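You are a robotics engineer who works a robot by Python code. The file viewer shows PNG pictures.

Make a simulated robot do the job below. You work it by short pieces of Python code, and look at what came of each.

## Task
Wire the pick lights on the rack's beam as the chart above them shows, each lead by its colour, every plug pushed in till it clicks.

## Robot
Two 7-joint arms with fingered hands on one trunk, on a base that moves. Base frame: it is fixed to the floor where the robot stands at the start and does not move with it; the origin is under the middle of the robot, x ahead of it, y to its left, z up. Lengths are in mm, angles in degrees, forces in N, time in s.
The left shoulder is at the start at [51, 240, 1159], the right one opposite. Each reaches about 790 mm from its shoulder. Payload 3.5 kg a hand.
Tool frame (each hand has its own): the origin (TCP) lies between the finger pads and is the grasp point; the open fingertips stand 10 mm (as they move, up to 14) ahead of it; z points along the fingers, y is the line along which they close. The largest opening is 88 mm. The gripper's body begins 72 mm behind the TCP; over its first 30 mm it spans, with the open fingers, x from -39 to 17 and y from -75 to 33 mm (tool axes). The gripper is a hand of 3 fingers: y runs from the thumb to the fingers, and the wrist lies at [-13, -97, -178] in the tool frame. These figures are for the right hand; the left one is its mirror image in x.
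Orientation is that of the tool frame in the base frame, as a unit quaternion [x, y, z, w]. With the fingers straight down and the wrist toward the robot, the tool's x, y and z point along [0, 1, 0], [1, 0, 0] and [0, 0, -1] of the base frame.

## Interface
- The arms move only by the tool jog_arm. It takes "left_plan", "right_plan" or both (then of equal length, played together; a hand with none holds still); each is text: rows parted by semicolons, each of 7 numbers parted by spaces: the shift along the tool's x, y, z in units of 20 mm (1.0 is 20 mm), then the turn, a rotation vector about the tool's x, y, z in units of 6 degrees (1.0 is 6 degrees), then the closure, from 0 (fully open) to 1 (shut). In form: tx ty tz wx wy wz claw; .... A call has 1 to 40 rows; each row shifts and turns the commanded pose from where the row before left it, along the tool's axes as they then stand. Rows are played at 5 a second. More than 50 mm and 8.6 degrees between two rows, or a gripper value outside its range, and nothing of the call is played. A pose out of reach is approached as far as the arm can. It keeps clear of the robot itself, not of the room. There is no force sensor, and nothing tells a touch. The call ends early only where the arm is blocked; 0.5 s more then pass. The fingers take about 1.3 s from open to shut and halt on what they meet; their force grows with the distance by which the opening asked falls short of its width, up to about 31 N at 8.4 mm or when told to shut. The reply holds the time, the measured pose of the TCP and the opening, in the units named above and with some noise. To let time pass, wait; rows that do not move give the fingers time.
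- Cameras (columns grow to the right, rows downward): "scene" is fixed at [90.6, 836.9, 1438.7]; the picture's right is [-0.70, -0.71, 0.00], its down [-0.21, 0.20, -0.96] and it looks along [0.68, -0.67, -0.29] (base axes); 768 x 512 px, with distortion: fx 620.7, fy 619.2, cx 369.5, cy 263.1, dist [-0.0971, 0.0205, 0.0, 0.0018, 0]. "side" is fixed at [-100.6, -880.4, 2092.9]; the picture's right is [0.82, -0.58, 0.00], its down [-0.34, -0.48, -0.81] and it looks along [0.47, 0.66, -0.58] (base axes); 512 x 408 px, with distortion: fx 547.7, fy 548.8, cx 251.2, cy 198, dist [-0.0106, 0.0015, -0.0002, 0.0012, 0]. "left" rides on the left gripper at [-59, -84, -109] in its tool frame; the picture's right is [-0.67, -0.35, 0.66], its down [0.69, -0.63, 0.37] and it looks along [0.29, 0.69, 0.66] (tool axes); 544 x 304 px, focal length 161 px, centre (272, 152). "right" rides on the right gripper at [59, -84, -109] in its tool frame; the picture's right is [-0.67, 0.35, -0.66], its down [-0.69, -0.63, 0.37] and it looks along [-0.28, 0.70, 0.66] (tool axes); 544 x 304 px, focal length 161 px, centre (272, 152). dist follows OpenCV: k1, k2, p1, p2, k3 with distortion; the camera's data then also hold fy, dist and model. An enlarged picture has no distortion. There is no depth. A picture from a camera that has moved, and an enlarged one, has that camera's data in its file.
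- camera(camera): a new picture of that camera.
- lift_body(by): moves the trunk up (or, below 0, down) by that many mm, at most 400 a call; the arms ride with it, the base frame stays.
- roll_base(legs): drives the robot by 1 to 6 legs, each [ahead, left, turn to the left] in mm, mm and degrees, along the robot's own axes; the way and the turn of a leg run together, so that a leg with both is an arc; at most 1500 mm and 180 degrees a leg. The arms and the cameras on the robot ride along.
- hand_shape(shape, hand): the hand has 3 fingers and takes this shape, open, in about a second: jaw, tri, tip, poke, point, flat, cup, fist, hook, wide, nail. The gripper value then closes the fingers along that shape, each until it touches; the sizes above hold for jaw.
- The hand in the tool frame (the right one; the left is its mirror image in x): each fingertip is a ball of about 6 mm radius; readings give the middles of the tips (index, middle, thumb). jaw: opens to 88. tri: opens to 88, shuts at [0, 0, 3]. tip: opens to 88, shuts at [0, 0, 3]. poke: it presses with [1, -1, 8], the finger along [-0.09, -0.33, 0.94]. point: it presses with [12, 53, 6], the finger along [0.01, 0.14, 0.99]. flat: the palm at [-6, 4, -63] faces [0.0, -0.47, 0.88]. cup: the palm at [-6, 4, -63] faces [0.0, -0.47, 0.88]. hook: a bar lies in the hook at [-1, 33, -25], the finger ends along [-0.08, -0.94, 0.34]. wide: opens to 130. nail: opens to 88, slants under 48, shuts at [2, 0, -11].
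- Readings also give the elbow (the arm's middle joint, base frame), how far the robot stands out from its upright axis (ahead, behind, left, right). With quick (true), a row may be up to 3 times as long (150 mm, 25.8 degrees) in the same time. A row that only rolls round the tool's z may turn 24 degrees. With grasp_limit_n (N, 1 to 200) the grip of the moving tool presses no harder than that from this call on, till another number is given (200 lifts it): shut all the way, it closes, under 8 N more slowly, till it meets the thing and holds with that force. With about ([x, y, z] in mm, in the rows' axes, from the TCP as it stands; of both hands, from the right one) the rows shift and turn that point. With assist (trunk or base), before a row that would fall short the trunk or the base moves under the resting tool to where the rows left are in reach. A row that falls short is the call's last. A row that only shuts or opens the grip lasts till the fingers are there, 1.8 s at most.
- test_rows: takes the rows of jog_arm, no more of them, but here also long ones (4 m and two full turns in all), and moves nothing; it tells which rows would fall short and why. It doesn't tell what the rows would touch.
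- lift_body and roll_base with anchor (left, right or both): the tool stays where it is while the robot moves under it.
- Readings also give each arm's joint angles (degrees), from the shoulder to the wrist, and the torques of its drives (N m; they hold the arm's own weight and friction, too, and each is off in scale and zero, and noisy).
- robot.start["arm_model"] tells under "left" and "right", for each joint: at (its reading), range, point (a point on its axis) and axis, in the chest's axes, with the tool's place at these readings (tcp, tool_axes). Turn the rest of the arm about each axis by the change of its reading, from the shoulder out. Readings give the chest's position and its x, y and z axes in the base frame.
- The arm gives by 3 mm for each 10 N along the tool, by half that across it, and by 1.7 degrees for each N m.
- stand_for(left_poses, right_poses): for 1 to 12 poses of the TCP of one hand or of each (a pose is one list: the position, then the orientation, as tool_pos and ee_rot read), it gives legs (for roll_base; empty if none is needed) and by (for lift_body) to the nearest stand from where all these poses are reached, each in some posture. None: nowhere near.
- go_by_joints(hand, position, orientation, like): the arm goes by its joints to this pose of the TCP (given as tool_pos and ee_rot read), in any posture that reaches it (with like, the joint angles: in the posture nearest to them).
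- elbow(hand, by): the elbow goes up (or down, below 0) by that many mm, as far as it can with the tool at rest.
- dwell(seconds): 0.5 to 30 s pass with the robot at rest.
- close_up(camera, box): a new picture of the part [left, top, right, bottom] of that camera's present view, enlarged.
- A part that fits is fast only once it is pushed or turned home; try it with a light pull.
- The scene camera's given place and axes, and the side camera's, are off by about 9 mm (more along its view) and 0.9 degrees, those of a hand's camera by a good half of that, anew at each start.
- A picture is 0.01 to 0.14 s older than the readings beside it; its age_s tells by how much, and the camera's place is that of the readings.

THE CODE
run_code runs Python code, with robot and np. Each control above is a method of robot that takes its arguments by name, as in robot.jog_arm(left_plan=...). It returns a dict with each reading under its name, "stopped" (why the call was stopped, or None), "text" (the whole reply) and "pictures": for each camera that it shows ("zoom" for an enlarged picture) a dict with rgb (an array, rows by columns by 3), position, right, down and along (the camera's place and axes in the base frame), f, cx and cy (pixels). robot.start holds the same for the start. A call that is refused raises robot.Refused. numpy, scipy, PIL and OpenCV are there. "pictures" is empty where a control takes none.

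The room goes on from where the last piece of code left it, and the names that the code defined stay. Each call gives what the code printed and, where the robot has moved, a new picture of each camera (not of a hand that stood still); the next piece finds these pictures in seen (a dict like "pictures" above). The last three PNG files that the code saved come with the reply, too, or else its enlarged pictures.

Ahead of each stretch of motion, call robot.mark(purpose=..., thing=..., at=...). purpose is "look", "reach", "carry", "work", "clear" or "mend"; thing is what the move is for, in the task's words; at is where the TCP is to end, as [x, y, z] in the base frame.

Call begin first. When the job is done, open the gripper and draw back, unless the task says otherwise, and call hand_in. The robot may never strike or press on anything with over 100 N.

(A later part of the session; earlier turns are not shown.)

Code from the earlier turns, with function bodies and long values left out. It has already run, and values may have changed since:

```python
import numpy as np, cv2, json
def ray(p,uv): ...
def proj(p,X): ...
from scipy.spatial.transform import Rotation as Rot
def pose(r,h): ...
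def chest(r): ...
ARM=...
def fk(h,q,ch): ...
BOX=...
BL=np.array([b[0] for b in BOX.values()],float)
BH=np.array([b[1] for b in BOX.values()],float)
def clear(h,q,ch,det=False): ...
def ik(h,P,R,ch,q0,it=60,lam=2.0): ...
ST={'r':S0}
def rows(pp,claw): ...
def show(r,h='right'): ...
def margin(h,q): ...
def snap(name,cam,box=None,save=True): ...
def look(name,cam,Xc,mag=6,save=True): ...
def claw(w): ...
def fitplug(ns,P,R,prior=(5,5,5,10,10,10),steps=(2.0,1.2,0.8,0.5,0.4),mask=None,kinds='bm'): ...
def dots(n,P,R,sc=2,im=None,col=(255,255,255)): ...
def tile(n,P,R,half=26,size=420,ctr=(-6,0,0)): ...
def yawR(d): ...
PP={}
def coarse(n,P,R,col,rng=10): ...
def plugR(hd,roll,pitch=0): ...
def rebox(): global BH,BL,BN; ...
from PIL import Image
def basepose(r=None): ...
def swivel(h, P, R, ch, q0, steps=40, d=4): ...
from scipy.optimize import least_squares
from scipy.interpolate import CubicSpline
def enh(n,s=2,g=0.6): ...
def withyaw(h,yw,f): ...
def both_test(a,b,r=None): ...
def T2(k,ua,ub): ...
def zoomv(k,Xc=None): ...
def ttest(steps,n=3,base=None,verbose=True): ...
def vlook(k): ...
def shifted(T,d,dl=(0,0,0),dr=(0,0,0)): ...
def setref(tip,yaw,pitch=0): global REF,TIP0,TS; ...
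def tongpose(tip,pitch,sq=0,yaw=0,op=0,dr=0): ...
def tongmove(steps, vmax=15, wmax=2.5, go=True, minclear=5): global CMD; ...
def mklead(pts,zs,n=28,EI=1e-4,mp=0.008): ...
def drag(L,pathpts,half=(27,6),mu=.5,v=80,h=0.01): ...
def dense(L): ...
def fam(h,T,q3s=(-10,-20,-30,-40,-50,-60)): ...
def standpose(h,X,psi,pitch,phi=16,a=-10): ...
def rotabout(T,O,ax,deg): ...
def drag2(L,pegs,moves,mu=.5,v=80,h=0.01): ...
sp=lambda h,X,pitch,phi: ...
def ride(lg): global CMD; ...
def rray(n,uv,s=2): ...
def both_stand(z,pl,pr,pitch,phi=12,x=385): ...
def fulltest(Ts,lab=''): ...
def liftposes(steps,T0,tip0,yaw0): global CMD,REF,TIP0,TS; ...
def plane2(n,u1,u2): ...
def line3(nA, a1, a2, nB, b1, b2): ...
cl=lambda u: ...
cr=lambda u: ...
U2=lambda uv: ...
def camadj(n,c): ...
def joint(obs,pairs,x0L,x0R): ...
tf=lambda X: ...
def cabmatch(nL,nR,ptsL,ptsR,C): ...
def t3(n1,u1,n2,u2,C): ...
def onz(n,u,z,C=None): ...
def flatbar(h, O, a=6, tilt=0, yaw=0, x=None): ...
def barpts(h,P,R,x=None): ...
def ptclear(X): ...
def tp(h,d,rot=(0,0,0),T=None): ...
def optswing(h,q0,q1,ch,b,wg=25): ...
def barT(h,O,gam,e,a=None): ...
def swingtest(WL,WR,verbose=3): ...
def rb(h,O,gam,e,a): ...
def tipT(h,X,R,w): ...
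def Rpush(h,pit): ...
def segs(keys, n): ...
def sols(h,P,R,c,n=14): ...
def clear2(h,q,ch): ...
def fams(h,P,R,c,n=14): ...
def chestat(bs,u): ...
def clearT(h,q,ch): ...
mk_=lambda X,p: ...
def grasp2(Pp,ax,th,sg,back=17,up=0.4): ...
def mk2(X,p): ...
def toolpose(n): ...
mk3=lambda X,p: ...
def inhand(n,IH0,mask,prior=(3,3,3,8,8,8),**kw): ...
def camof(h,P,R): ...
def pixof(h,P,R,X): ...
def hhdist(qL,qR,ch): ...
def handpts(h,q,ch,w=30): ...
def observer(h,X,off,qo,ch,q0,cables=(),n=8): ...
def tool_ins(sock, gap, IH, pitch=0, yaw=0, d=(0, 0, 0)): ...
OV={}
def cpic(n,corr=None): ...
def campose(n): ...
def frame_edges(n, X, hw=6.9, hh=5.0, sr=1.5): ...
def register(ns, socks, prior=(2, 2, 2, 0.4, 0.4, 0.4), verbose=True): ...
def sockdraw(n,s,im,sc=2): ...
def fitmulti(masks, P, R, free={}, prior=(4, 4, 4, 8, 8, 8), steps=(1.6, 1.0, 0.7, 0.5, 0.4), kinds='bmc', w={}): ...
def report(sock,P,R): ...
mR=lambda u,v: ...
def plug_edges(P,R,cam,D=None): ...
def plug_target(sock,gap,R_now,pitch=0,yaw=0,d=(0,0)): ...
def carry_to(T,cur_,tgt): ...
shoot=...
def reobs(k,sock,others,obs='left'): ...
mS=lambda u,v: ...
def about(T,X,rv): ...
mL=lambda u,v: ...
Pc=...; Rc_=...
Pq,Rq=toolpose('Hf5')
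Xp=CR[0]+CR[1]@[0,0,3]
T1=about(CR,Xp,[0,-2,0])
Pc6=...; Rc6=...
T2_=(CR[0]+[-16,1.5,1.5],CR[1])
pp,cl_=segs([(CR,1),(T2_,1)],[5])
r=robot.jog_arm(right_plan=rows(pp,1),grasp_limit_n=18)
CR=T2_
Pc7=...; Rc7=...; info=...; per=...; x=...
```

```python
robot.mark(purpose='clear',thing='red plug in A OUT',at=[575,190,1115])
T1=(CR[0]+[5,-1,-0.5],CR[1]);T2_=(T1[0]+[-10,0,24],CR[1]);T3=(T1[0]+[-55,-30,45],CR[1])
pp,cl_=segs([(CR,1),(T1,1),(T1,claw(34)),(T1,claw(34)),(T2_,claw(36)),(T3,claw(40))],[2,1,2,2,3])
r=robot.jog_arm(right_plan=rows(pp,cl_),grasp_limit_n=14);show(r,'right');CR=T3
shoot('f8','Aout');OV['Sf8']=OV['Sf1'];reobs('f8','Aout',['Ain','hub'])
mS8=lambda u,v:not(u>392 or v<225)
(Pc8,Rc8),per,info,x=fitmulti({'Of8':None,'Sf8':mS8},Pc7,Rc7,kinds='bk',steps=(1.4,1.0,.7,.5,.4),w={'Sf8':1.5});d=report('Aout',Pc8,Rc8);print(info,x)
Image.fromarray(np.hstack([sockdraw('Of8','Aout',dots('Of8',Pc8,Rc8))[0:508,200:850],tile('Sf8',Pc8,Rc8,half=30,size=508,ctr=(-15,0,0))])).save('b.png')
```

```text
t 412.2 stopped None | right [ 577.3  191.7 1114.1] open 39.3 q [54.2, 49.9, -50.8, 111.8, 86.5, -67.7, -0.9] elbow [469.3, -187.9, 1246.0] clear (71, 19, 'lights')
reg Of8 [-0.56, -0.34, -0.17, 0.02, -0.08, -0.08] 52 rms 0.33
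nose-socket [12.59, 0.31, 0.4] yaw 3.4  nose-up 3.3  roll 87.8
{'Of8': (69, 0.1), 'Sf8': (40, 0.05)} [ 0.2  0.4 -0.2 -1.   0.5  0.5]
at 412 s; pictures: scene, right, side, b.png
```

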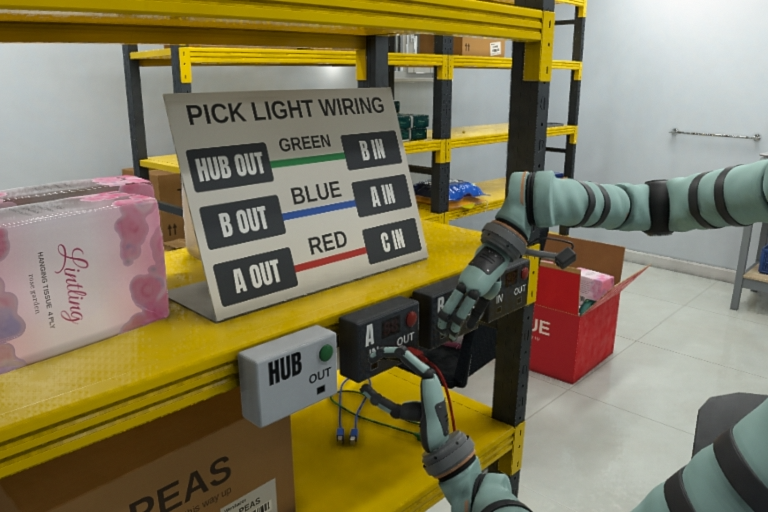

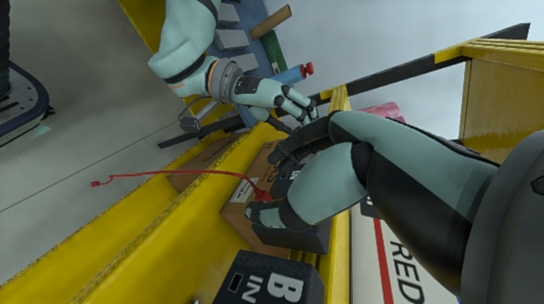

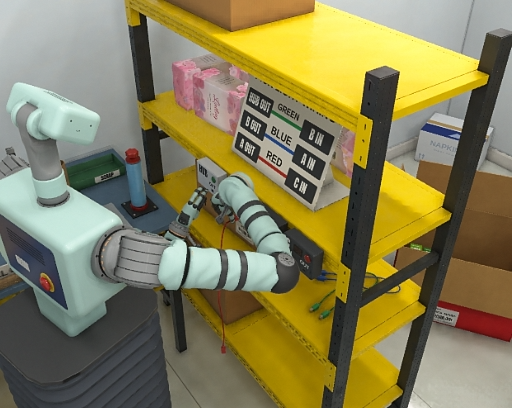

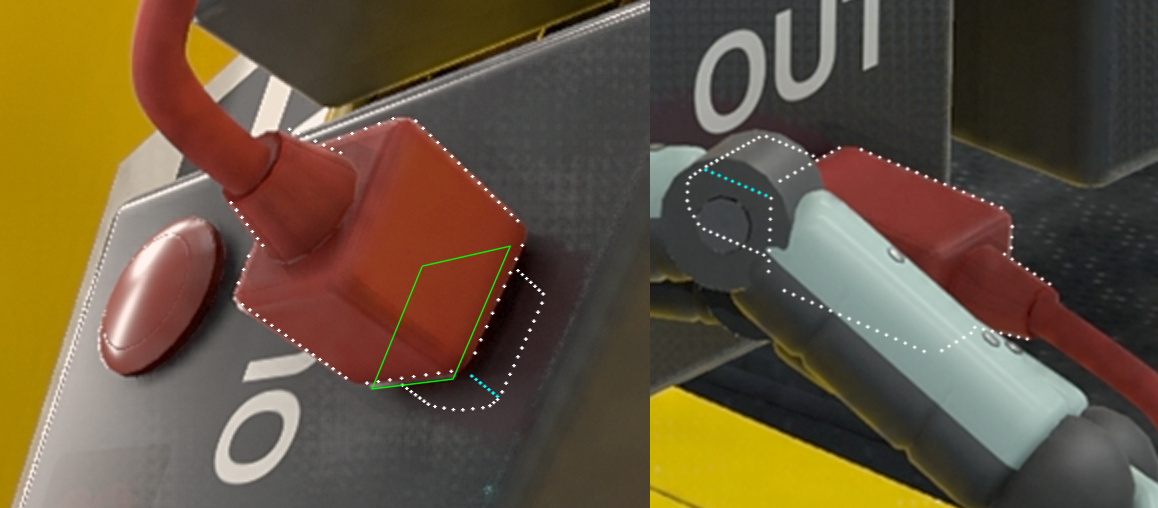

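```python
snap('Sg0','scene',[315,365,455,458],save=False);Image.fromarray(enh('Sg0',g=0.8)).save('a.png')
look('Sg1','scene',np.array([900,115,760.]),6,save=False)
print({k:(v[0].round(1).tolist(),Rot.from_matrix(v[1]).as_euler('ZYX',degrees=True).round().tolist()) for k,v in PP.items()})
OV['Sg1']=OV['Sf1'];OV['Sg0']=OV['Sf1']
res={}
for k,P0 in (('B1',PP['B1'][0]),('B2',np.array([893,108,760.5]))):
    R0=plugR(135,0);P0=coarse('Sg1',P0,R0,'B',rng=5)
    o,d=ray(cpic('Sg1'),proj(cpic('Sg1'),P0));P0=o+d*(760.5-o[2])/d[2]
    P,R,info,_=fitplug(['Sg1'],P0,R0,prior=(5,5,.2,.5,.5,10));res[k]=(P,R);print(k,P,Rot.from_matrix(R).as_euler('ZYX',degrees=True),info)
im=dots('Sg1',*res['B1']);im=dots('Sg1',*res['B2'],im=im);Image.fromarray(im[250:800,400:1200]).save('b.png')
```

```text
{'G1': ([784.5, 5.3, 760.5], [-178.0, 0.0, 0.0]), 'G2': ([785.9, -34.6, 760.4], [-177.0, -0.0, 0.0]), 'R1': ([802.3, 114.3, 760.5], [135.0, -0.0, -0.0]), 'R2': ([774.3, 85.7, 760.5], [136.0, -0.0, 0.0]), 'B1': ([910.5, 126.2, 760.5], [135.0, -0.0, 0.0]), 'B2': ([882.3, 97.3, 760.5], [135.0, -0.0, 0.0])}
B1 [910.6 126.  760.5] [135.   -0.1   0.8] {'Sg1': (101, 0.09)}
B2 [891.  108.8 760.6] [128.1   0.4   0.9] {'Sg1': (96, 0.08)}
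at 412 s; pictures: a.png, b.png
```

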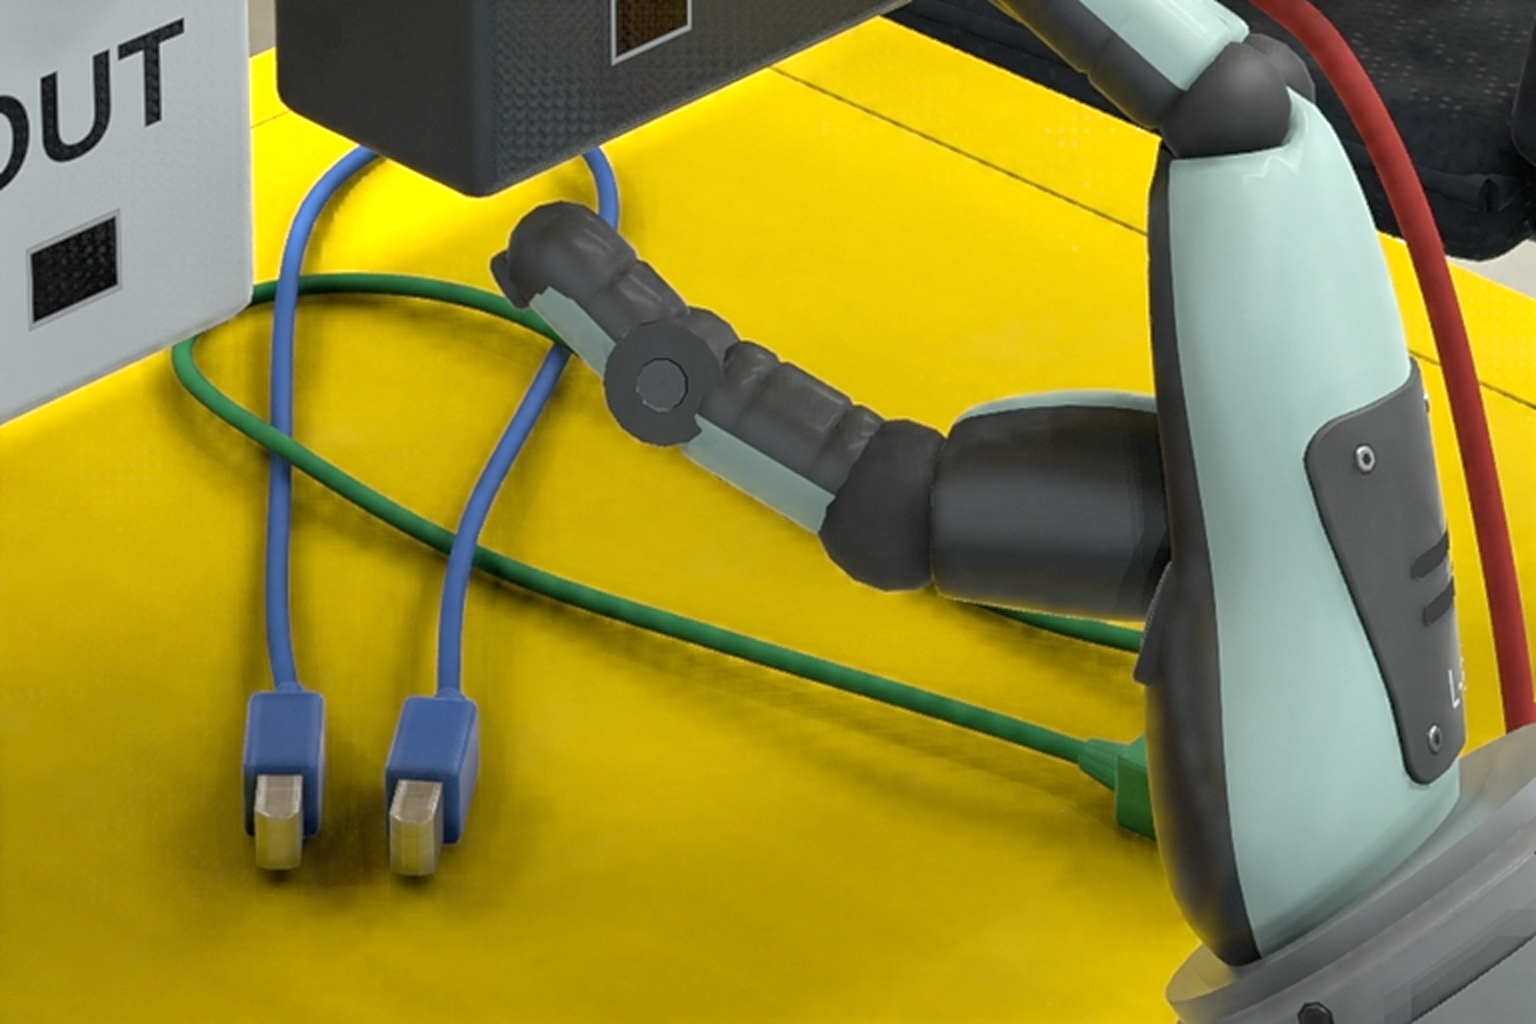

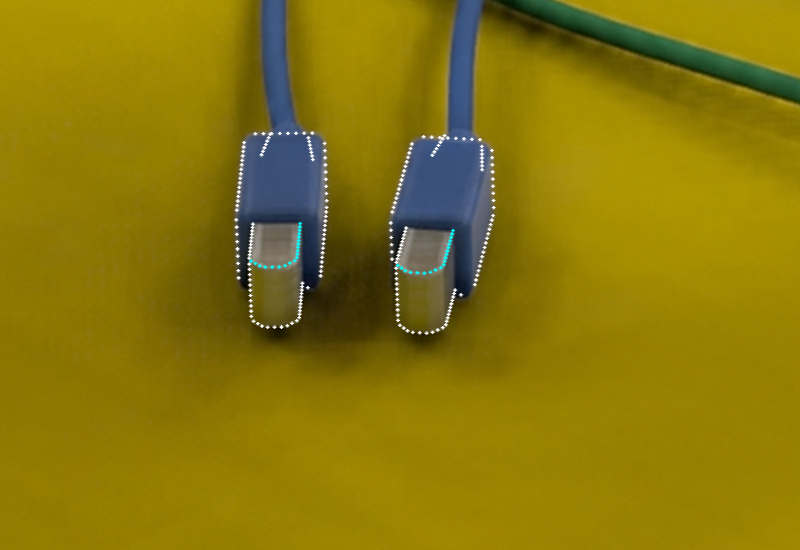

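```python
PP['B2']=(res['B2'][0],plugR(128.1,0));PP['B1']=(res['B1'][0],plugR(135,0))
TU=np.array([3,160,171,239,403,454.]);TX=[123,43,36,9,-24,-28];TZ=[887,1078,1091,1162,1327,1378];TP=[30.9,13.2,12.3,7.2,0.6,0]
look('Rg0','right',np.array([575,224,900.]),1,save=False)
TB2=grasp2(PP['B2'][0],PP['B2'][1][:,0],21,-1);print(TB2[0],TB2[1].round(2))
redcab=np.array([[614,224,1066],[595,224,1060],[578,224,1035]]+[[572,224,z] for z in range(450,1020,25)],float)
def cabclear(h,q,ch,cab):
    C,r_=handpts(h,q,ch,20);return (np.linalg.norm(C[:,None]-cab[None],axis=2).min(1)-r_).min()
out=[]
for u in (160,200,240):
  for bx in (240,290,340):
    for by in (-260,-190,-120,-50):
      for hd in (-20,0,20):
        c=chestat((bx,by,hd),u);bs=None
        if bx+245*np.cos(np.radians(hd))+200*abs(np.sin(np.radians(hd)))>650:continue
        for q0 in ([49,12,-4,64,20,-130,106],[60,25,-30,70,40,-110,100]):
            q,ok=ik('left',*TB2,c,q0)
            if ok:
                for qq in swivel('left',*TB2,c,q,8,6):
                    sc=min(margin('left',qq),clear2('left',qq,c),cabclear('left',qq,c,redcab),(qq[1]+5)*2,qq[3]-15)
                    if bs is None or sc>bs[0]:bs=(sc,qq)
                break
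        if bs:out.append((bs[0],u,bx,by,hd,bs[1]))
out.sort(key=lambda t:-t[0])
for o in out[:14]:print(round(o[0]),o[1:5],o[5].round())
```

```text
[902.2  94.6 763.8] [[-0.6  0.8 -0.2]
 [ 0.7  0.6  0.3]
 [ 0.4 -0.  -0.9]]
57 (240, 290, -260, -20) [  22.   35.    2.   78.   27. -107.   82.]
55 (200, 240, -260, -20) [  32.   33.   11.   74.   22. -109.   73.]
52 (240, 340, -260, 0) [  40.   29.  -26.   71.   32. -107.   88.]
51 (200, 290, -260, 0) [  53.   35.  -35.   66.   44. -109.   92.]
51 (240, 340, -260, -20) [  13.   30.    8.   92.   25. -113.   81.]
49 (240, 290, -190, -20) [  26.   28.   -0.   79.   24. -115.   88.]
49 (200, 290, -260, -20) [  24.   27.   17.   89.   21. -115.   71.]
49 (200, 240, -190, -20) [  36.   26.    9.   75.   19. -115.   79.]
48 (160, 240, -260, -20) [  36.   26.   26.   84.   15. -116.   62.]
48 (200, 290, -190, 0) [  56.   27.  -35.   65.   43. -116.   99.]
47 (240, 240, -190, -20) [  37.   35.  -12.   62.   30. -106.   90.]
46 (240, 240, -260, -20) [ 35.  23.  22.  61.   1. -93.  61.]
46 (160, 340, -260, 20) [  73.   23.  -54.   66.   55. -113.   98.]
46 (240, 340, -190, 0) [  44.   23.  -30.   70.   33. -115.   97.]
at 412 s; pictures: 1119_zoom.png
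```

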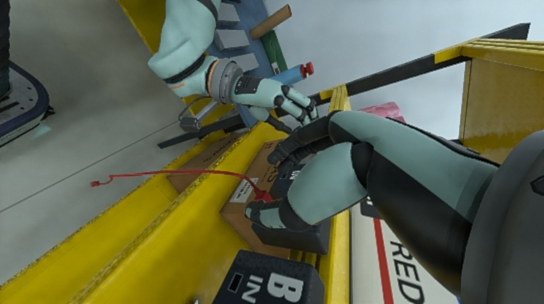

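```python
BOX['shelf']=([694,-200,699],[1150,900,753]);rebox()
def dists(h,q,ch,w=20):
    C,r_=handpts(h,q,ch,w);D=np.maximum(BL[None]-C[:,None],C[:,None]-BH[None]);return C,r_,(np.linalg.norm(np.maximum(D,0),axis=2)+np.minimum(D.max(2),0)-r_[:,None]).min(1)
def trunkd(C,r_,ch):
    # rough body: chest block and column, in the chest's frame
    X=(C-ch[0])@ch[1];D=np.maximum(np.array([-130,-150,-700])-X,X-np.array([130,150,130]));return (np.linalg.norm(np.maximum(D,0),axis=1)+np.minimum(D.max(1),0)-r_)[7:]
def plan(h,q0,q1,ch,cables=(),other=None,m=45,extra=None,N=15,mid=None,nfev=40):
    u=np.linspace(0,1,N);rng=ARM[h]['rng'];q0=np.array(q0,float);q1=np.array(q1,float)
    QQ=lambda x:CubicSpline([0,1/3,2/3,1],np.vstack([q0,x[:7],x[7:],q1]),bc_type='natural')(u)
    d0=dists(h,q0,ch)[2];d1=dists(h,q1,ch)[2]
    def f(x):
        Qs=QQ(x);e=list(np.diff(Qs,axis=0).ravel()*0.2);Ps=[]
        for i,q in enumerate(Qs):
            C,r_,d=dists(h,q,ch);Ps.append(C[-2]);need=np.minimum(m,np.minimum(d0+i*14,d1+(N-1-i)*14));e+=list(np.maximum(0,need-d)*0.8)+list(np.maximum(0,50-trunkd(C,r_,ch))*0.5)
            for cb in cables:e+=list(np.maximum(0,min(35,8+i*10,8+(N-1-i)*10)-(np.linalg.norm(C[:,None]-cb[None],axis=2).min(1)-r_))*0.6)
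            if other is not None:
                Co,ro=handpts('right' if h=='left' else 'left',other if np.ndim(other)==1 else other[i],ch,20);e+=list(np.maximum(0,min(50,15+i*10,15+(N-1-i)*10)-(np.linalg.norm(C[:,None]-Co[None],axis=2)-r_[:,None]-ro[None]).min(1))*0.6)
            e+=list(np.maximum(0,16-np.minimum(q-rng[:,0],rng[:,1]-q))*0.8)+[max(0,12-q[1])*0.6]
            if extra:e+=list(extra(i/(N-1),q))
        return np.array(e+list(np.diff(Ps,axis=0).ravel()*0.15))
    x0=np.concatenate([q0+(q1-q0)/3,q0+(q1-q0)*2/3]) if mid is None else np.concatenate(mid)
    return QQ(least_squares(f,x0,max_nfev=nfev).x)
def showpath(h,Qs,ch,cables=(),k=2):
    for i in list(range(0,len(Qs),k)):
        q=Qs[i];P,R=fk(h,q,ch)[:2];C,r_,d=dists(h,q,ch);print('  ',q.round().astype(int),P.round(),'z',R[:,2].round(1),'room',round(d.min()),'body',round(trunkd(C,r_,ch).min()),[round(cabclear(h,q,ch,c)) for c in cables])
BB=np.array([290,-190,-20.]);chBB=chestat(BB,240)
qB2,ok=ik('left',*TB2,chBB,[26,28,0,79,24,-115,88]);Th=(TB2[0]+[-25,-10,50],TB2[1]);qH,ok=ik('left',*Th,chBB,qB2);print(qB2.round(),qH.round())
qLr=np.array([-25,30,0,125,20,-55,55.]);showpath('left',[qLr],chBB,[redcab])
QP=plan('left',qLr,qH,chBB,[redcab]);showpath('left',QP,chBB,[redcab])
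r=ST['r'];ch=chest(r);qL=np.array(r['left_joint angles']);qR=np.array(r['right_joint angles'])
qRp=np.array([-10,25,-15,115,60,-45,-20.])
print('left now');QL=plan('left',qL,qLr,ch,[redcab]);showpath('left',QL,ch,[redcab])
print('right now');QR=plan('right',qR,qRp,ch,[redcab]);showpath('right',QR,ch,[redcab])
```

```text
[  26.   28.   -0.   79.   24. -115.   88.] [  25.   24.    5.   93.   27. -130.   88.]
   [-25  30   0 125  20 -55  55] [718.  40. 746.] z [ 0.2 -0.1 -1. ] room -17 body 165 [83]
   [-25  30   0 125  20 -55  55] [718.  40. 746.] z [ 0.2 -0.1 -1. ] room -17 body 165 [83]
   [-23  27   3 128  16 -54  46] [750.  43. 786.] z [ 0.3 -0.  -1. ] room 14 body 167 [85]
   [-18  25   5 129  12 -57  38] [777.  48. 812.] z [ 0.4  0.1 -0.9] room 40 body 163 [89]
   [-11  23   3 126   8 -68  36] [802.  53. 817.] z [ 0.4  0.3 -0.9] room 46 body 156 [96]
   [ -2  23   0 120   5 -84  39] [825.  58. 814.] z [ 0.3  0.5 -0.8] room 45 body 152 [98]
   [   8   23   -1  112    8 -101   50] [845.  67. 813.] z [ 0.1  0.5 -0.8] room 46 body 158 [81]
   [  16   23    1  103   16 -116   67] [862.  78. 812.] z [-0.1  0.5 -0.9] room 45 body 178 [76]
   [  25   24    5   93   27 -130   88] [877.  84. 814.] z [-0.2  0.3 -0.9] room 47 body 206 [86]
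left now
   [ 32  15 -62  66  38  97 -95] [ 594.  345. 1094.] z [0.9 0.4 0.2] room 37 body 113 [45]
   [ 19  22 -50  78  33  77 -74] [ 562.  376. 1072.] z [1.  0.2 0.1] room 70 body 109 [113]
   [  7  28 -39  90  29  57 -53] [ 527.  408. 1054.] z [ 1.   0.1 -0. ] room 103 body 118 [176]
   [ -4  32 -28 100  26  35 -32] [ 493.  440. 1035.] z [ 1.  -0.  -0.3] room 133 body 136 [213]
   [-13  34 -18 110  25  12 -10] [ 459.  473. 1015.] z [ 0.9 -0.  -0.5] room 137 body 153 [255]
   [-19  34 -10 117  23 -11  12] [424. 508. 991.] z [ 0.7 -0.  -0.7] room 147 body 146 [300]
   [-23  33  -5 122  22 -33  34] [386. 545. 968.] z [ 0.5  0.  -0.9] room 143 body 150 [352]
   [-25  30   0 125  20 -55  55] [341. 583. 951.] z [ 0.3  0.  -1. ] room 132 body 165 [375]
right now
   [ 54  50 -51 112  86 -68  -1] [ 575.  192. 1115.] z [ 0.3  0.1 -0.9] room 56 body 220 [47]
   [ 44  49 -45 113  83 -65  -3] [ 567.  181. 1090.] z [ 0.3  0.1 -1. ] room 65 body 209 [36]
   [ 34  48 -39 115  80 -63  -6] [ 559.  167. 1066.] z [ 0.3  0.2 -1. ] room 69 body 196 [39]
   [ 24  45 -33 116  76 -60  -9] [ 550.  153. 1042.] z [ 0.2  0.2 -0.9] room 73 body 182 [45]
   [ 14  41 -28 116  72 -56 -12] [ 543.  139. 1017.] z [ 0.2  0.3 -0.9] room 84 body 166 [53]
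   [  5  36 -23 116  68 -53 -14] [535. 124. 993.] z [ 0.2  0.3 -0.9] room 89 body 150 [68]
   [ -3  31 -19 116  64 -49 -17] [528. 110. 969.] z [ 0.2  0.3 -0.9] room 99 body 133 [83]
   [-10  25 -15 115  60 -45 -20] [518.  92. 945.] z [ 0.3  0.3 -0.9] room 113 body 116 [104]
at 412 s; pictures: none, as the robot has not moved
```

```python
def legfrom(frm,to):
    th=np.radians(to[2]-frm[2]);d=(yawR(-frm[2])@np.array([to[0]-frm[0],to[1]-frm[1],0]))[:2]
    if abs(th)>1e-4:d=np.linalg.solve(np.array([[np.sin(th),-(1-np.cos(th))],[1-np.cos(th),np.sin(th)]])/th,d)
    return [round(float(d[0]),1),round(float(d[1]),1),round(float(to[2]-frm[2]),1)]
def basepath(stands,n=7):
    out=[]
    for a,b in zip(stands,stands[1:]):
        lg=legfrom(a,b)
        for t in np.linspace(0,1,n):
            th=np.radians(lg[2]*t);d=np.array(lg[:2])*t
            if abs(th)>1e-4:d=np.array([[np.sin(th),-(1-np.cos(th))],[1-np.cos(th),np.sin(th)]])/th@d
            out.append(np.array([*(np.array(a[:2])+(yawR(a[2])@np.array([*d,0]))[:2]),a[2]+lg[2]*t]))
    return out
def ready(h,qn,chs,cables,other=None,m=45,q0=None,w=1/40):
    rng=ARM[h]['rng']
    def f(q):
        e=list((q-qn)*w)+list(np.maximum(0,18-np.minimum(q-rng[:,0],rng[:,1]-q))/3)+[max(0,16-q[1])/3]
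        for c in chs:
            C,r_,d=dists(h,q,c);e+=list(np.maximum(0,m-d)/6)
            for cb in cables:e+=list(np.maximum(0,35-(np.linalg.norm(C[:,None]-cb[None],axis=2).min(1)-r_))/6)
        e+=list(np.maximum(0,70-trunkd(C,r_,c))/6)
        if other is not None:
            Co,ro=handpts('right' if h=='left' else 'left',other,c,20);e+=list(np.maximum(0,60-(np.linalg.norm(C[:,None]-Co[None],axis=2)-r_[:,None]-ro[None]).min(1))/6)
        return np.array(e)
    q=least_squares(f,qn if q0 is None else q0,max_nfev=60).x
    print(h,q.round(),'room',[round(dists(h,q,c)[2].min()) for c in chs],'cable',[round(min(cabclear(h,q,c,cb) for cb in cables)) for c in chs] if cables else '')
    return q
BOX['bars']=([225,650,800],[470,845,828]);rebox()
b0=basepose();ST_=[b0,np.array([110,-130,-8.]),BB];chs=[chestat(b,240) for b in basepath(ST_,6)]
qLr=ready('left',np.array([0,24,0,118,15,-75,60.]),chs,[redcab]);showpath('left',[qLr],chBB,[redcab])
qRp=ready('right',np.array([-15,25,-5,118,70,-50,-10.]),chs,[redcab],other=qLr);showpath('right',[qRp],chBB,[redcab])
QP=plan('left',qLr,qH,chBB,[redcab]);showpath('left',QP,chBB,[redcab])
```

```text
left [-10.  22.   3. 127. -17. -41.  55.] room [50, 102, 124, 102, 89, 82, 82, 64, 64, 60, 51, 43] cable [325, 242, 164, 101, 25, 29, 29, 46, 65, 88, 99, 100]
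   [-10  22   3 127 -17 -41  55] [848.  11. 908.] z [ 0.8  0.  -0.7] room 43 body 151 [100]
right [-15.  25.  -5. 118.  70. -50. -10.] room [151, 151, 153, 163, 205, 273, 273, 268, 269, 276, 288, 304] cable [157, 244, 332, 421, 510, 598, 598, 616, 636, 659, 682, 688]
   [-15  25  -5 118  70 -50 -10] [ 551. -501.  756.] z [ 0.3  0.3 -0.9] room 304 body 124 [688]
   [-10  22   3 127 -17 -41  55] [848.  11. 908.] z [ 0.8  0.  -0.7] room 43 body 151 [100]
   [ -6  23   1 124 -17 -52  60] [856.  20. 887.] z [ 0.7  0.1 -0.7] room 46 body 152 [100]
   [ -3  24  -1 121 -15 -65  64] [864.  32. 869.] z [ 0.6  0.2 -0.8] room 48 body 152 [97]
   [  2  24  -3 117 -10 -79  69] [870.  43. 854.] z [ 0.5  0.3 -0.8] room 46 body 156 [87]
   [  8  24  -3 113  -3 -94  73] [875.  54. 841.] z [ 0.3  0.4 -0.9] room 46 body 160 [76]
   [  14   24   -1  107    6 -107   78] [878.  65. 830.] z [ 0.1  0.4 -0.9] room 55 body 171 [74]
   [  19   24    2  100   16 -119   83] [878.  76. 820.] z [-0.   0.4 -0.9] room 52 body 187 [77]
   [  25   24    5   93   27 -130   88] [877.  84. 814.] z [-0.2  0.3 -0.9] room 47 body 206 [86]
at 412 s; pictures: none, as the robot has not moved
```

```python
ST_=[b0,np.array([70,-140,-10.]),BB];chs=[chestat(b,240) for b in basepath(ST_,6)]
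qLr=ready('left',np.array([0,24,0,118,15,-75,60.]),chs,[redcab],q0=qLr)
qRp=np.array([-12,28,-10,118,70,-50,-10.])
QL=plan('left',qL,qLr,ch,[redcab]);QR=plan('right',qR,qRp,ch,[redcab],other=QL)
def qrows(h,Qs,ch,start):
    # poses along a joint path; the model's small error is faded out from the start pose
    P0,R0=fk(h,Qs[0],ch)[:2];dP=start[0]-P0;dR=Rot.from_matrix(start[1]@R0.T).as_rotvec();out=[]
    for i,q in enumerate(Qs):
        P,R=fk(h,q,ch)[:2];t=1-i/(len(Qs)-1);out.append((P+dP*t,Rot.from_rotvec(dR*t).as_matrix()@R))
    return out
def resq(Qs,N):
    v=np.ones(N);v[0]=v[-1]=0.35;v[1]=v[-2]=0.75;u=np.r_[0,np.cumsum(v)/v.sum()];return CubicSpline(np.linspace(0,1,len(Qs)),Qs)(u)
def nrows(h,Qs,ch,vmax=35,wmax=7.5):
    T=[fk(h,q,ch)[:2] for q in Qs];k=len(Qs)-1
    return int(np.ceil(max(max(np.linalg.norm(b[0]-a[0])*k/vmax,np.degrees(Rot.from_matrix(a[1].T@b[1]).magnitude())*k/wmax) for a,b in zip(T,T[1:]))+1.9))
def goq(Qd,cl,go=True,start={},vmax=35,wmax=7.5,**kw):
    r=ST['r'];ch=chest(r);N=max(5,max(nrows(h,Qd[h],ch,vmax,wmax) for h in Qd));pl={};end={}
    for h in Qd:
        pp=qrows(h,resq(Qd[h],N),ch,start.get(h,pose(r,h)));c=cl[h];pl[h+'_plan']=rows(pp,np.linspace(c[0],c[1],N+1)[1:] if isinstance(c,tuple) else c);end[h]=pp[-1]
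    if N>40:print('too many rows',N);return
    t=robot.test_rows(**pl)['text'];ok='fall short' not in t;print(N,'rows',ok or t[:600])
    if ok and go:
        r=robot.jog_arm(**pl,**kw)
        for h in Qd:show(r,h);print('   want',Qd[h][-1].round(),'err',pose(r,h)[0]-end[h][0]);CM[h]=end[h]
        return r
CM={}
showpath('left',QL,ch,[redcab],3);showpath('right',QR,ch,[redcab],3)
robot.mark(purpose='reach',thing='blue lead\'s plug on the middle shelf',at=[float(v) for v in TB2[0]])
r=goq({'left':QL,'right':QR},{'left':(claw(30),claw(26)),'right':claw(40)})
```

```text
left [-15.  30.   6. 127.  -5. -36.  57.] room [43, 91, 140, 132, 119, 112, 112, 85, 74, 71, 57, 43] cable [359, 276, 201, 132, 33, 34, 34, 51, 47, 61, 70, 68]
   [ 32  15 -62  66  38  97 -95] [ 594.  345. 1094.] z [0.9 0.4 0.2] room 37 body 113 [45]
   [ 16  24 -42  82  26  71 -64] [ 560.  404. 1096.] z [1.  0.2 0.2] room 70 body 126 [138]
   [  2  31 -24  97  16  43 -31] [ 524.  463. 1102.] z [ 1.  0. -0.] room 105 body 157 [237]
   [ -8  33  -8 111   8  12   2] [ 492.  526. 1106.] z [ 0.9  0.1 -0.3] room 139 body 180 [304]
   [-13  32   2 122   0 -17  35] [ 457.  592. 1106.] z [ 0.8  0.2 -0.6] room 91 body 186 [352]
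   [ 54  50 -51 112  86 -68  -1] [ 575.  192. 1115.] z [ 0.3  0.1 -0.9] room 56 body 220 [47]
   [ 39  49 -41 115  84 -65  -3] [ 561.  169. 1082.] z [ 0.2  0.1 -1. ] room 70 body 201 [41]
   [ 24  46 -31 117  80 -62  -5] [ 547.  144. 1051.] z [ 0.2  0.2 -1. ] room 73 body 179 [57]
   [  8  41 -22 118  76 -58  -7] [ 533.  117. 1018.] z [ 0.1  0.3 -0.9] room 86 body 156 [76]
   [ -4  33 -14 118  73 -53  -9] [520.  90. 987.] z [ 0.1  0.4 -0.9] room 95 body 133 [108]
20 rows True
t 416.7 stopped None | left [ 423.7  639.8 1111.3] open 27.5 q [28.8, 90.7, -71.9, 129.0, 114.1, 84.8, -73.6] elbow [54.0, 683.8, 1328.0] clear (96, 9, 'frame')
   want [-15.  30.   6. 127.  -5. -36.  57.] err [-1.3  2.  -0.5]
t 416.7 stopped None | right [509.6  70.6 966.3] open 39.3 q [-5.1, 48.9, -27.1, 119.2, 53.8, -28.5, 10.9] elbow [246.4, -296.3, 1120.4] clear (109, 19, 'lights')
   want [-12.  28. -10. 118.  70. -50. -10.] err [0.4 1.4 1.6]
at 417 s; pictures: scene, right, left, side
```

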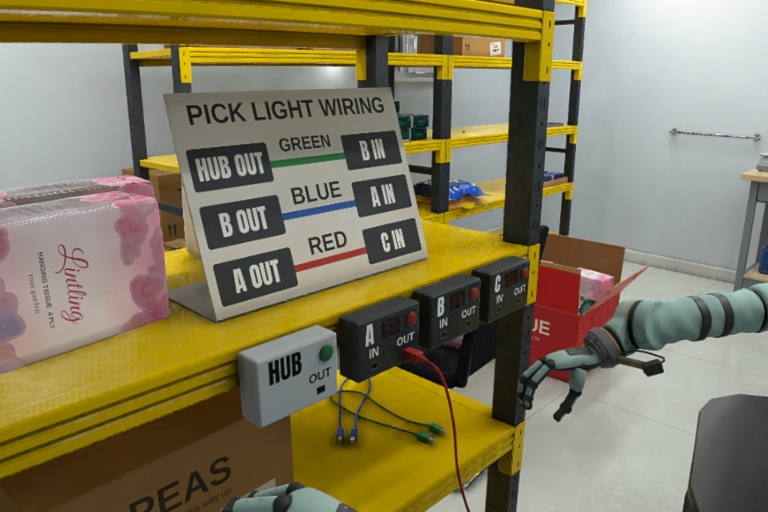

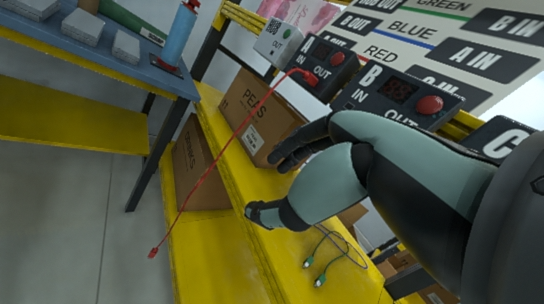

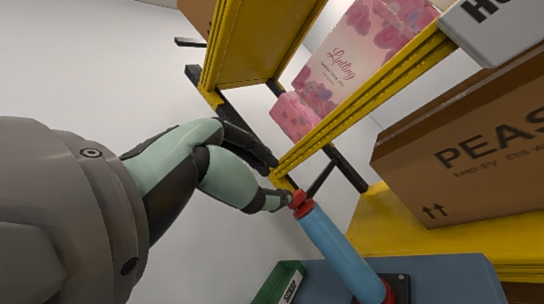

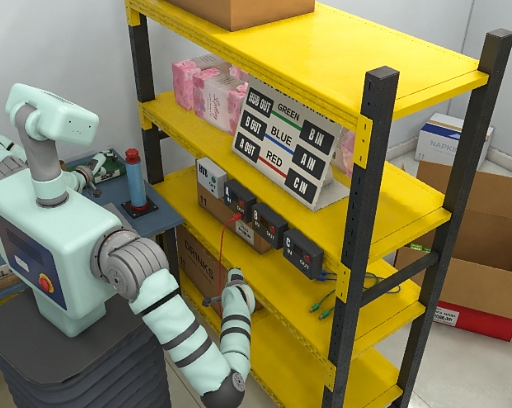

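```python
r=ST['r'];ch=chest(r);qL=np.array(r['left_joint angles']);qR=np.array(r['right_joint angles'])
showpath('left',np.linspace(qL,qLr,11),ch,[redcab],1)
look('Sg2','scene',np.array([570,224,900.]),2,save=False);look('Rg2','right',np.array([570,224,700.]),1,save=False);look('Dg2','side',np.array([570,224,700.]),2,save=False)
```

```text
[ 29  91 -72 129 114  85 -74] [ 421.  641. 1112.] z [ 0.7  0.3 -0.6] room 71 body 198 [375]
   [ 24  85 -64 129 102  73 -61] [ 457.  558. 1141.] z [ 0.9  0.  -0.5] room 94 body 184 [344]
   [ 20  79 -56 129  90  61 -47] [ 467.  486. 1170.] z [ 0.9 -0.2 -0.4] room 73 body 164 [294]
   [ 16  72 -48 128  78  49 -34] [ 462.  430. 1191.] z [ 0.9 -0.4 -0.3] room 49 body 143 [260]
   [ 11  66 -41 128  66  37 -21] [ 454.  394. 1201.] z [ 0.8 -0.5 -0.2] room 35 body 131 [243]
   [  7  60 -33 128  54  25  -8] [ 452.  379. 1199.] z [ 0.8 -0.6 -0.3] room 36 body 129 [235]
   [  3  54 -25 128  43  13   5] [ 458.  386. 1188.] z [ 0.8 -0.5 -0.3] room 53 body 135 [232]
   [ -2  48 -17 127  31   0  18] [ 470.  418. 1171.] z [ 0.8 -0.4 -0.4] room 79 body 148 [243]
   [ -6  42  -9 127  19 -12  31] [ 477.  474. 1151.] z [ 0.8 -0.2 -0.5] room 108 body 169 [279]
   [-11  36  -2 127   7 -24  44] [ 465.  552. 1131.] z [ 0.8  0.1 -0.6] room 132 body 181 [340]
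   [-15  30   6 127  -5 -36  57] [ 424.  640. 1111.] z [ 0.7  0.3 -0.6] room 69 body 185 [373]
at 417 s; pictures: 1124_zoom.png, 1126_zoom.png, 1128_zoom.png
```

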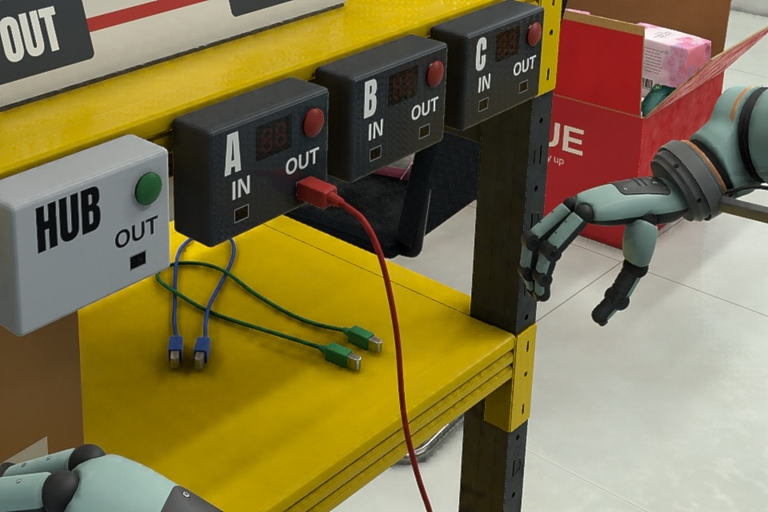

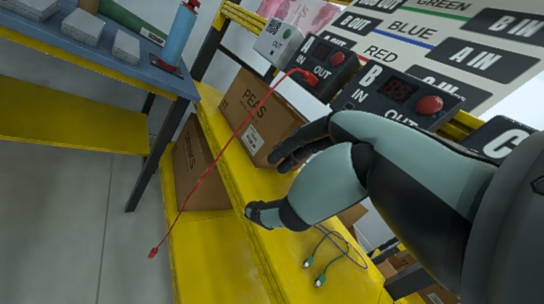

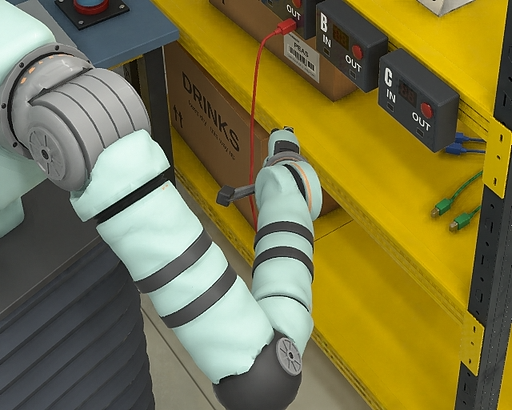

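```python
out=[]
for u in (120,160,200,240):
  for bx in (200,250,300,350):
    for by in (-380,-320,-260,-190):
      for hd in (-20,0,20):
        c=chestat((bx,by,hd),u);bs=None
        if bx+245*np.cos(np.radians(hd))+200*abs(np.sin(np.radians(hd)))>660:continue
        for q0 in ([45,15,10,64,150,100,-130],[60,10,-30,50,140,100,-140]):
            q,ok=ik('left',*TB2,c,q0)
            if ok:
                for qq in swivel('left',*TB2,c,q,8,6):
                    if qq[5]<0:continue
                    C,r_,d=dists('left',qq,c)
                    sc=min(margin('left',qq)*1.5,clear2('left',qq,c),(qq[1]+5)*2,qq[3]-10,trunkd(C,r_,c).min()-30)
                    if bs is None or sc>bs[0]:bs=(sc,qq)
                break
        if bs:out.append((bs[0],u,bx,by,hd,bs[1]))
out.sort(key=lambda t:-t[0])
for o in out[:10]:print(round(o[0]),o[1:5],o[5].round())
```

```text
28 (240, 350, -190, 0) [  45.   29.  -40.   73.  145.  117. -153.]
28 (240, 300, -190, 0) [  52.   21.  -33.   54.  146.  104. -153.]
26 (240, 200, -190, -20) [  47.   32.  -10.   43.  145.   94. -154.]
25 (240, 250, -190, -20) [  36.   38.  -17.   66.  146.  109. -156.]
24 (200, 350, -190, 0) [  51.   37.  -45.   85.  147.  129. -156.]
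24 (240, 350, -260, -20) [  12.   48.  -10.   94.  147.  116. -156.]
24 (240, 300, -190, -20) [  27.   42.  -18.   82.  143.  119. -156.]
24 (200, 250, -190, 0) [  63.   21.  -31.   46.  148.  103. -156.]
23 (200, 350, -190, 20) [  67.    7.  -47.   53.  149.  109. -156.]
22 (240, 200, -260, -20) [  44.   37.   -5.   41.  149.   86. -157.]
at 417 s; pictures: none, as the robot has not moved
```

```python
BB=np.array([285,-190,-5.]);chBB=chestat(BB,240)
S=[q for q in swivel('left',*TB2,chBB,[50,25,-30,60,146,105,-153],10,3)];S.sort(key=lambda q:q[1])
for q in S[::2]:print(q.round(),round(margin('left',q)),round(clear2('left',q,chBB)),fk('left',q,chBB)[2][3].round())
qB2=max(S,key=lambda q:min(margin('left',q)*1.5,clear2('left',q,chBB)));qH,ok=ik('left',*Th,chBB,qB2);print('hover',ok,qH.round(),clear('left',qH,chBB,True))
ST_=[b0,np.array([70,-140,0.]),BB];chs=[chestat(b,240) for b in basepath(ST_,6)]
qLr=ready('left',np.array([10,35,-25,110,130,75,-125.]),chs,[redcab]);showpath('left',[qLr],chBB,[redcab])
def simrows(h,pp,ch,q0):
    q=np.array(q0,float);out=[]
    for T in pp:
        q,ok=ik(h,*T,ch,q);out.append(q)
        if not ok:print('ik fails',len(out))
    return np.array(out)
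QL=plan('left',qL,qLr,ch,[redcab]);showpath('left',QL,ch,[redcab],3)
print('min-norm');showpath('left',simrows('left',qrows('left',resq(QL,16),ch,pose(r,'left')),ch,qL),ch,[redcab],4)
QP=plan('left',qLr,qH,chBB,[redcab]);showpath('left',QP,chBB,[redcab],3)
```

```text
[  46.   16.  -10.   57.  129.  103. -163.] 9 59 [581.  69. 952.]
[  46.   18.  -14.   57.  132.  104. -161.] 11 56 [584.  77. 955.]
[  47.   20.  -18.   57.  136.  105. -159.] 13 51 [586.  84. 960.]
[  48.   22.  -22.   57.  139.  105. -157.] 15 46 [589.  91. 964.]
[  48.   24.  -26.   57.  143.  105. -155.] 17 40 [592.  98. 969.]
[  49.   26.  -30.   57.  146.  106. -153.] 18 34 [595. 104. 975.]
[  50.   27.  -34.   57.  150.  106. -151.] 14 27 [599. 109. 980.]
[  51.   29.  -38.   57.  153.  105. -149.] 11 20 [602. 114. 986.]
[  52.   30.  -42.   57.  157.  105. -147.] 7 13 [605. 118. 993.]
[  54.   32.  -45.   57.  160.  104. -145.] 4 6 [609. 121. 999.]
hover True [  48.   33.  -34.   74.  143.  124. -161.] (22, 8, 'lights')
left [  -5.   27.  -14.  122.  131.   61. -123.] room [45, 99, 153, 176, 169, 166, 166, 128, 97, 71, 63, 63] cable [258, 195, 146, 105, 35, 35, 35, 41, 63, 80, 99, 105]
   [  -5   27  -14  122  131   61 -123] [768.  78. 839.] z [ 0.6 -0.  -0.8] room 63 body 131 [105]
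   [ 29  91 -72 129 114  85 -74] [ 421.  641. 1112.] z [ 0.7  0.3 -0.6] room 71 body 198 [375]
   [ 17  84 -56 128 116  79 -84] [ 434.  623. 1099.] z [ 0.7  0.3 -0.6] room 69 body 189 [355]
   [  7  73 -42 126 119  74 -94] [ 444.  606. 1087.] z [ 0.7  0.3 -0.6] room 53 body 176 [333]
   [   0   58  -29  125  123   69 -105] [ 454.  591. 1076.] z [ 0.7  0.3 -0.7] room 54 body 163 [308]
   [  -4   40  -19  124  128   64 -116] [ 465.  576. 1066.] z [ 0.7  0.3 -0.7] room 90 body 153 [284]
min-norm
   [ 29  90 -72 129 114  85 -74] [ 424.  640. 1111.] z [ 0.7  0.3 -0.6] room 69 body 198 [373]
   [ 30  86 -72 128 114  85 -81] [ 436.  622. 1099.] z [ 0.7  0.3 -0.6] room 69 body 188 [353]
   [ 31  80 -72 127 115  89 -87] [ 449.  600. 1083.] z [ 0.7  0.3 -0.7] room 79 body 171 [324]
   [ 32  73 -71 126 119  95 -88] [ 462.  581. 1069.] z [ 0.7  0.3 -0.7] room 65 body 157 [292]
   [ 32  69 -69 124 123  98 -85] [ 472.  566. 1057.] z [ 0.7  0.2 -0.7] room 53 body 153 [270]
   [  -5   27  -14  122  131   61 -123] [768.  78. 839.] z [ 0.6 -0.  -0.8] room 63 body 131 [105]
   [   4   28  -16  118  130   74 -130] [797.  79. 833.] z [ 0.5  0.1 -0.8] room 58 body 143 [95]
   [  13   28  -21  111  121   87 -137] [823.  79. 836.] z [ 0.5  0.2 -0.9] room 60 body 151 [86]
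   [  23   28  -28  101  112  101 -143] [852.  78. 839.] z [ 0.4  0.4 -0.8] room 63 body 164 [59]
   [  37   30  -32   86  125  115 -153] [876.  85. 816.] z [ 0.1  0.4 -0.9] room 45 body 207 [28]
at 417 s; pictures: none, as the robot has not moved
```

```python
import inspect
import linecache,re
ks=sorted([k for k in linecache.cache if re.fullmatch(r'code\d+',k)],key=lambda k:int(k[4:]))
snap('a_scene','scene');snap('a_side','side');look('a_blue','scene',[830,60,760],3)
np.set_printoptions(precision=2,suppress=True,linewidth=160)
print(ST['r']['text'])
```

```text
time: 416.7
left_tool_pos: [423.7, 639.8, 1111.3]
left_ee_rot: [0.448, 0.782, 0.354, 0.251]
left_opening: 27.5
left_shape: jaw
left_fingertips: [[-4.9, 18.4, 3.7], [9.7, 18.8, 3.4], [-0.4, -19.9, 2.2]]
left_joint angles: [28.8, 90.7, -71.9, 129.0, 114.1, 84.8, -73.6]
left_joint torques: [4.83, 6.92, 4.01, 0.83, -0.45, 0.16, 0.1]
left_elbow: [54.0, 683.8, 1328.0]
right_tool_pos: [509.6, 70.6, 966.3]
right_ee_rot: [0.346, 0.909, 0.234, -0.014]
right_opening: 39.3
right_shape: jaw
right_fingertips: [[5.0, 25.3, 3.1], [-10.0, 26.1, 4.9], [0.2, -27.5, 2.4]]
right_joint angles: [-5.1, 48.9, -27.1, 119.2, 53.8, -28.5, 10.9]
right_joint torques: [4.92, 4.77, 3.88, 2.99, 0.03, 0.46, 0.05]
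right_elbow: [246.4, -296.3, 1120.4]
left joints allow a turn about the tool's z of: [80.0, -300.0]
right joints allow a turn about the tool's z of: [60.0, -10.0]
trunk travel left (down, up): [-403.0, 51.0]
robot x, y, heading: [111.7, 146.1, 15.6]
stands out: [454.0, 252.0, 607.0, 537.0]
chest position: [88.3, 139.7, 1327.3]
chest axes: [[0.964, 0.2657, -0.0092], [-0.2657, 0.9641, -0.0004], [0.0088, 0.0028, 1.0]]
at 417 s; pictures: a_scene.png, a_side.png, a_blue.png
```

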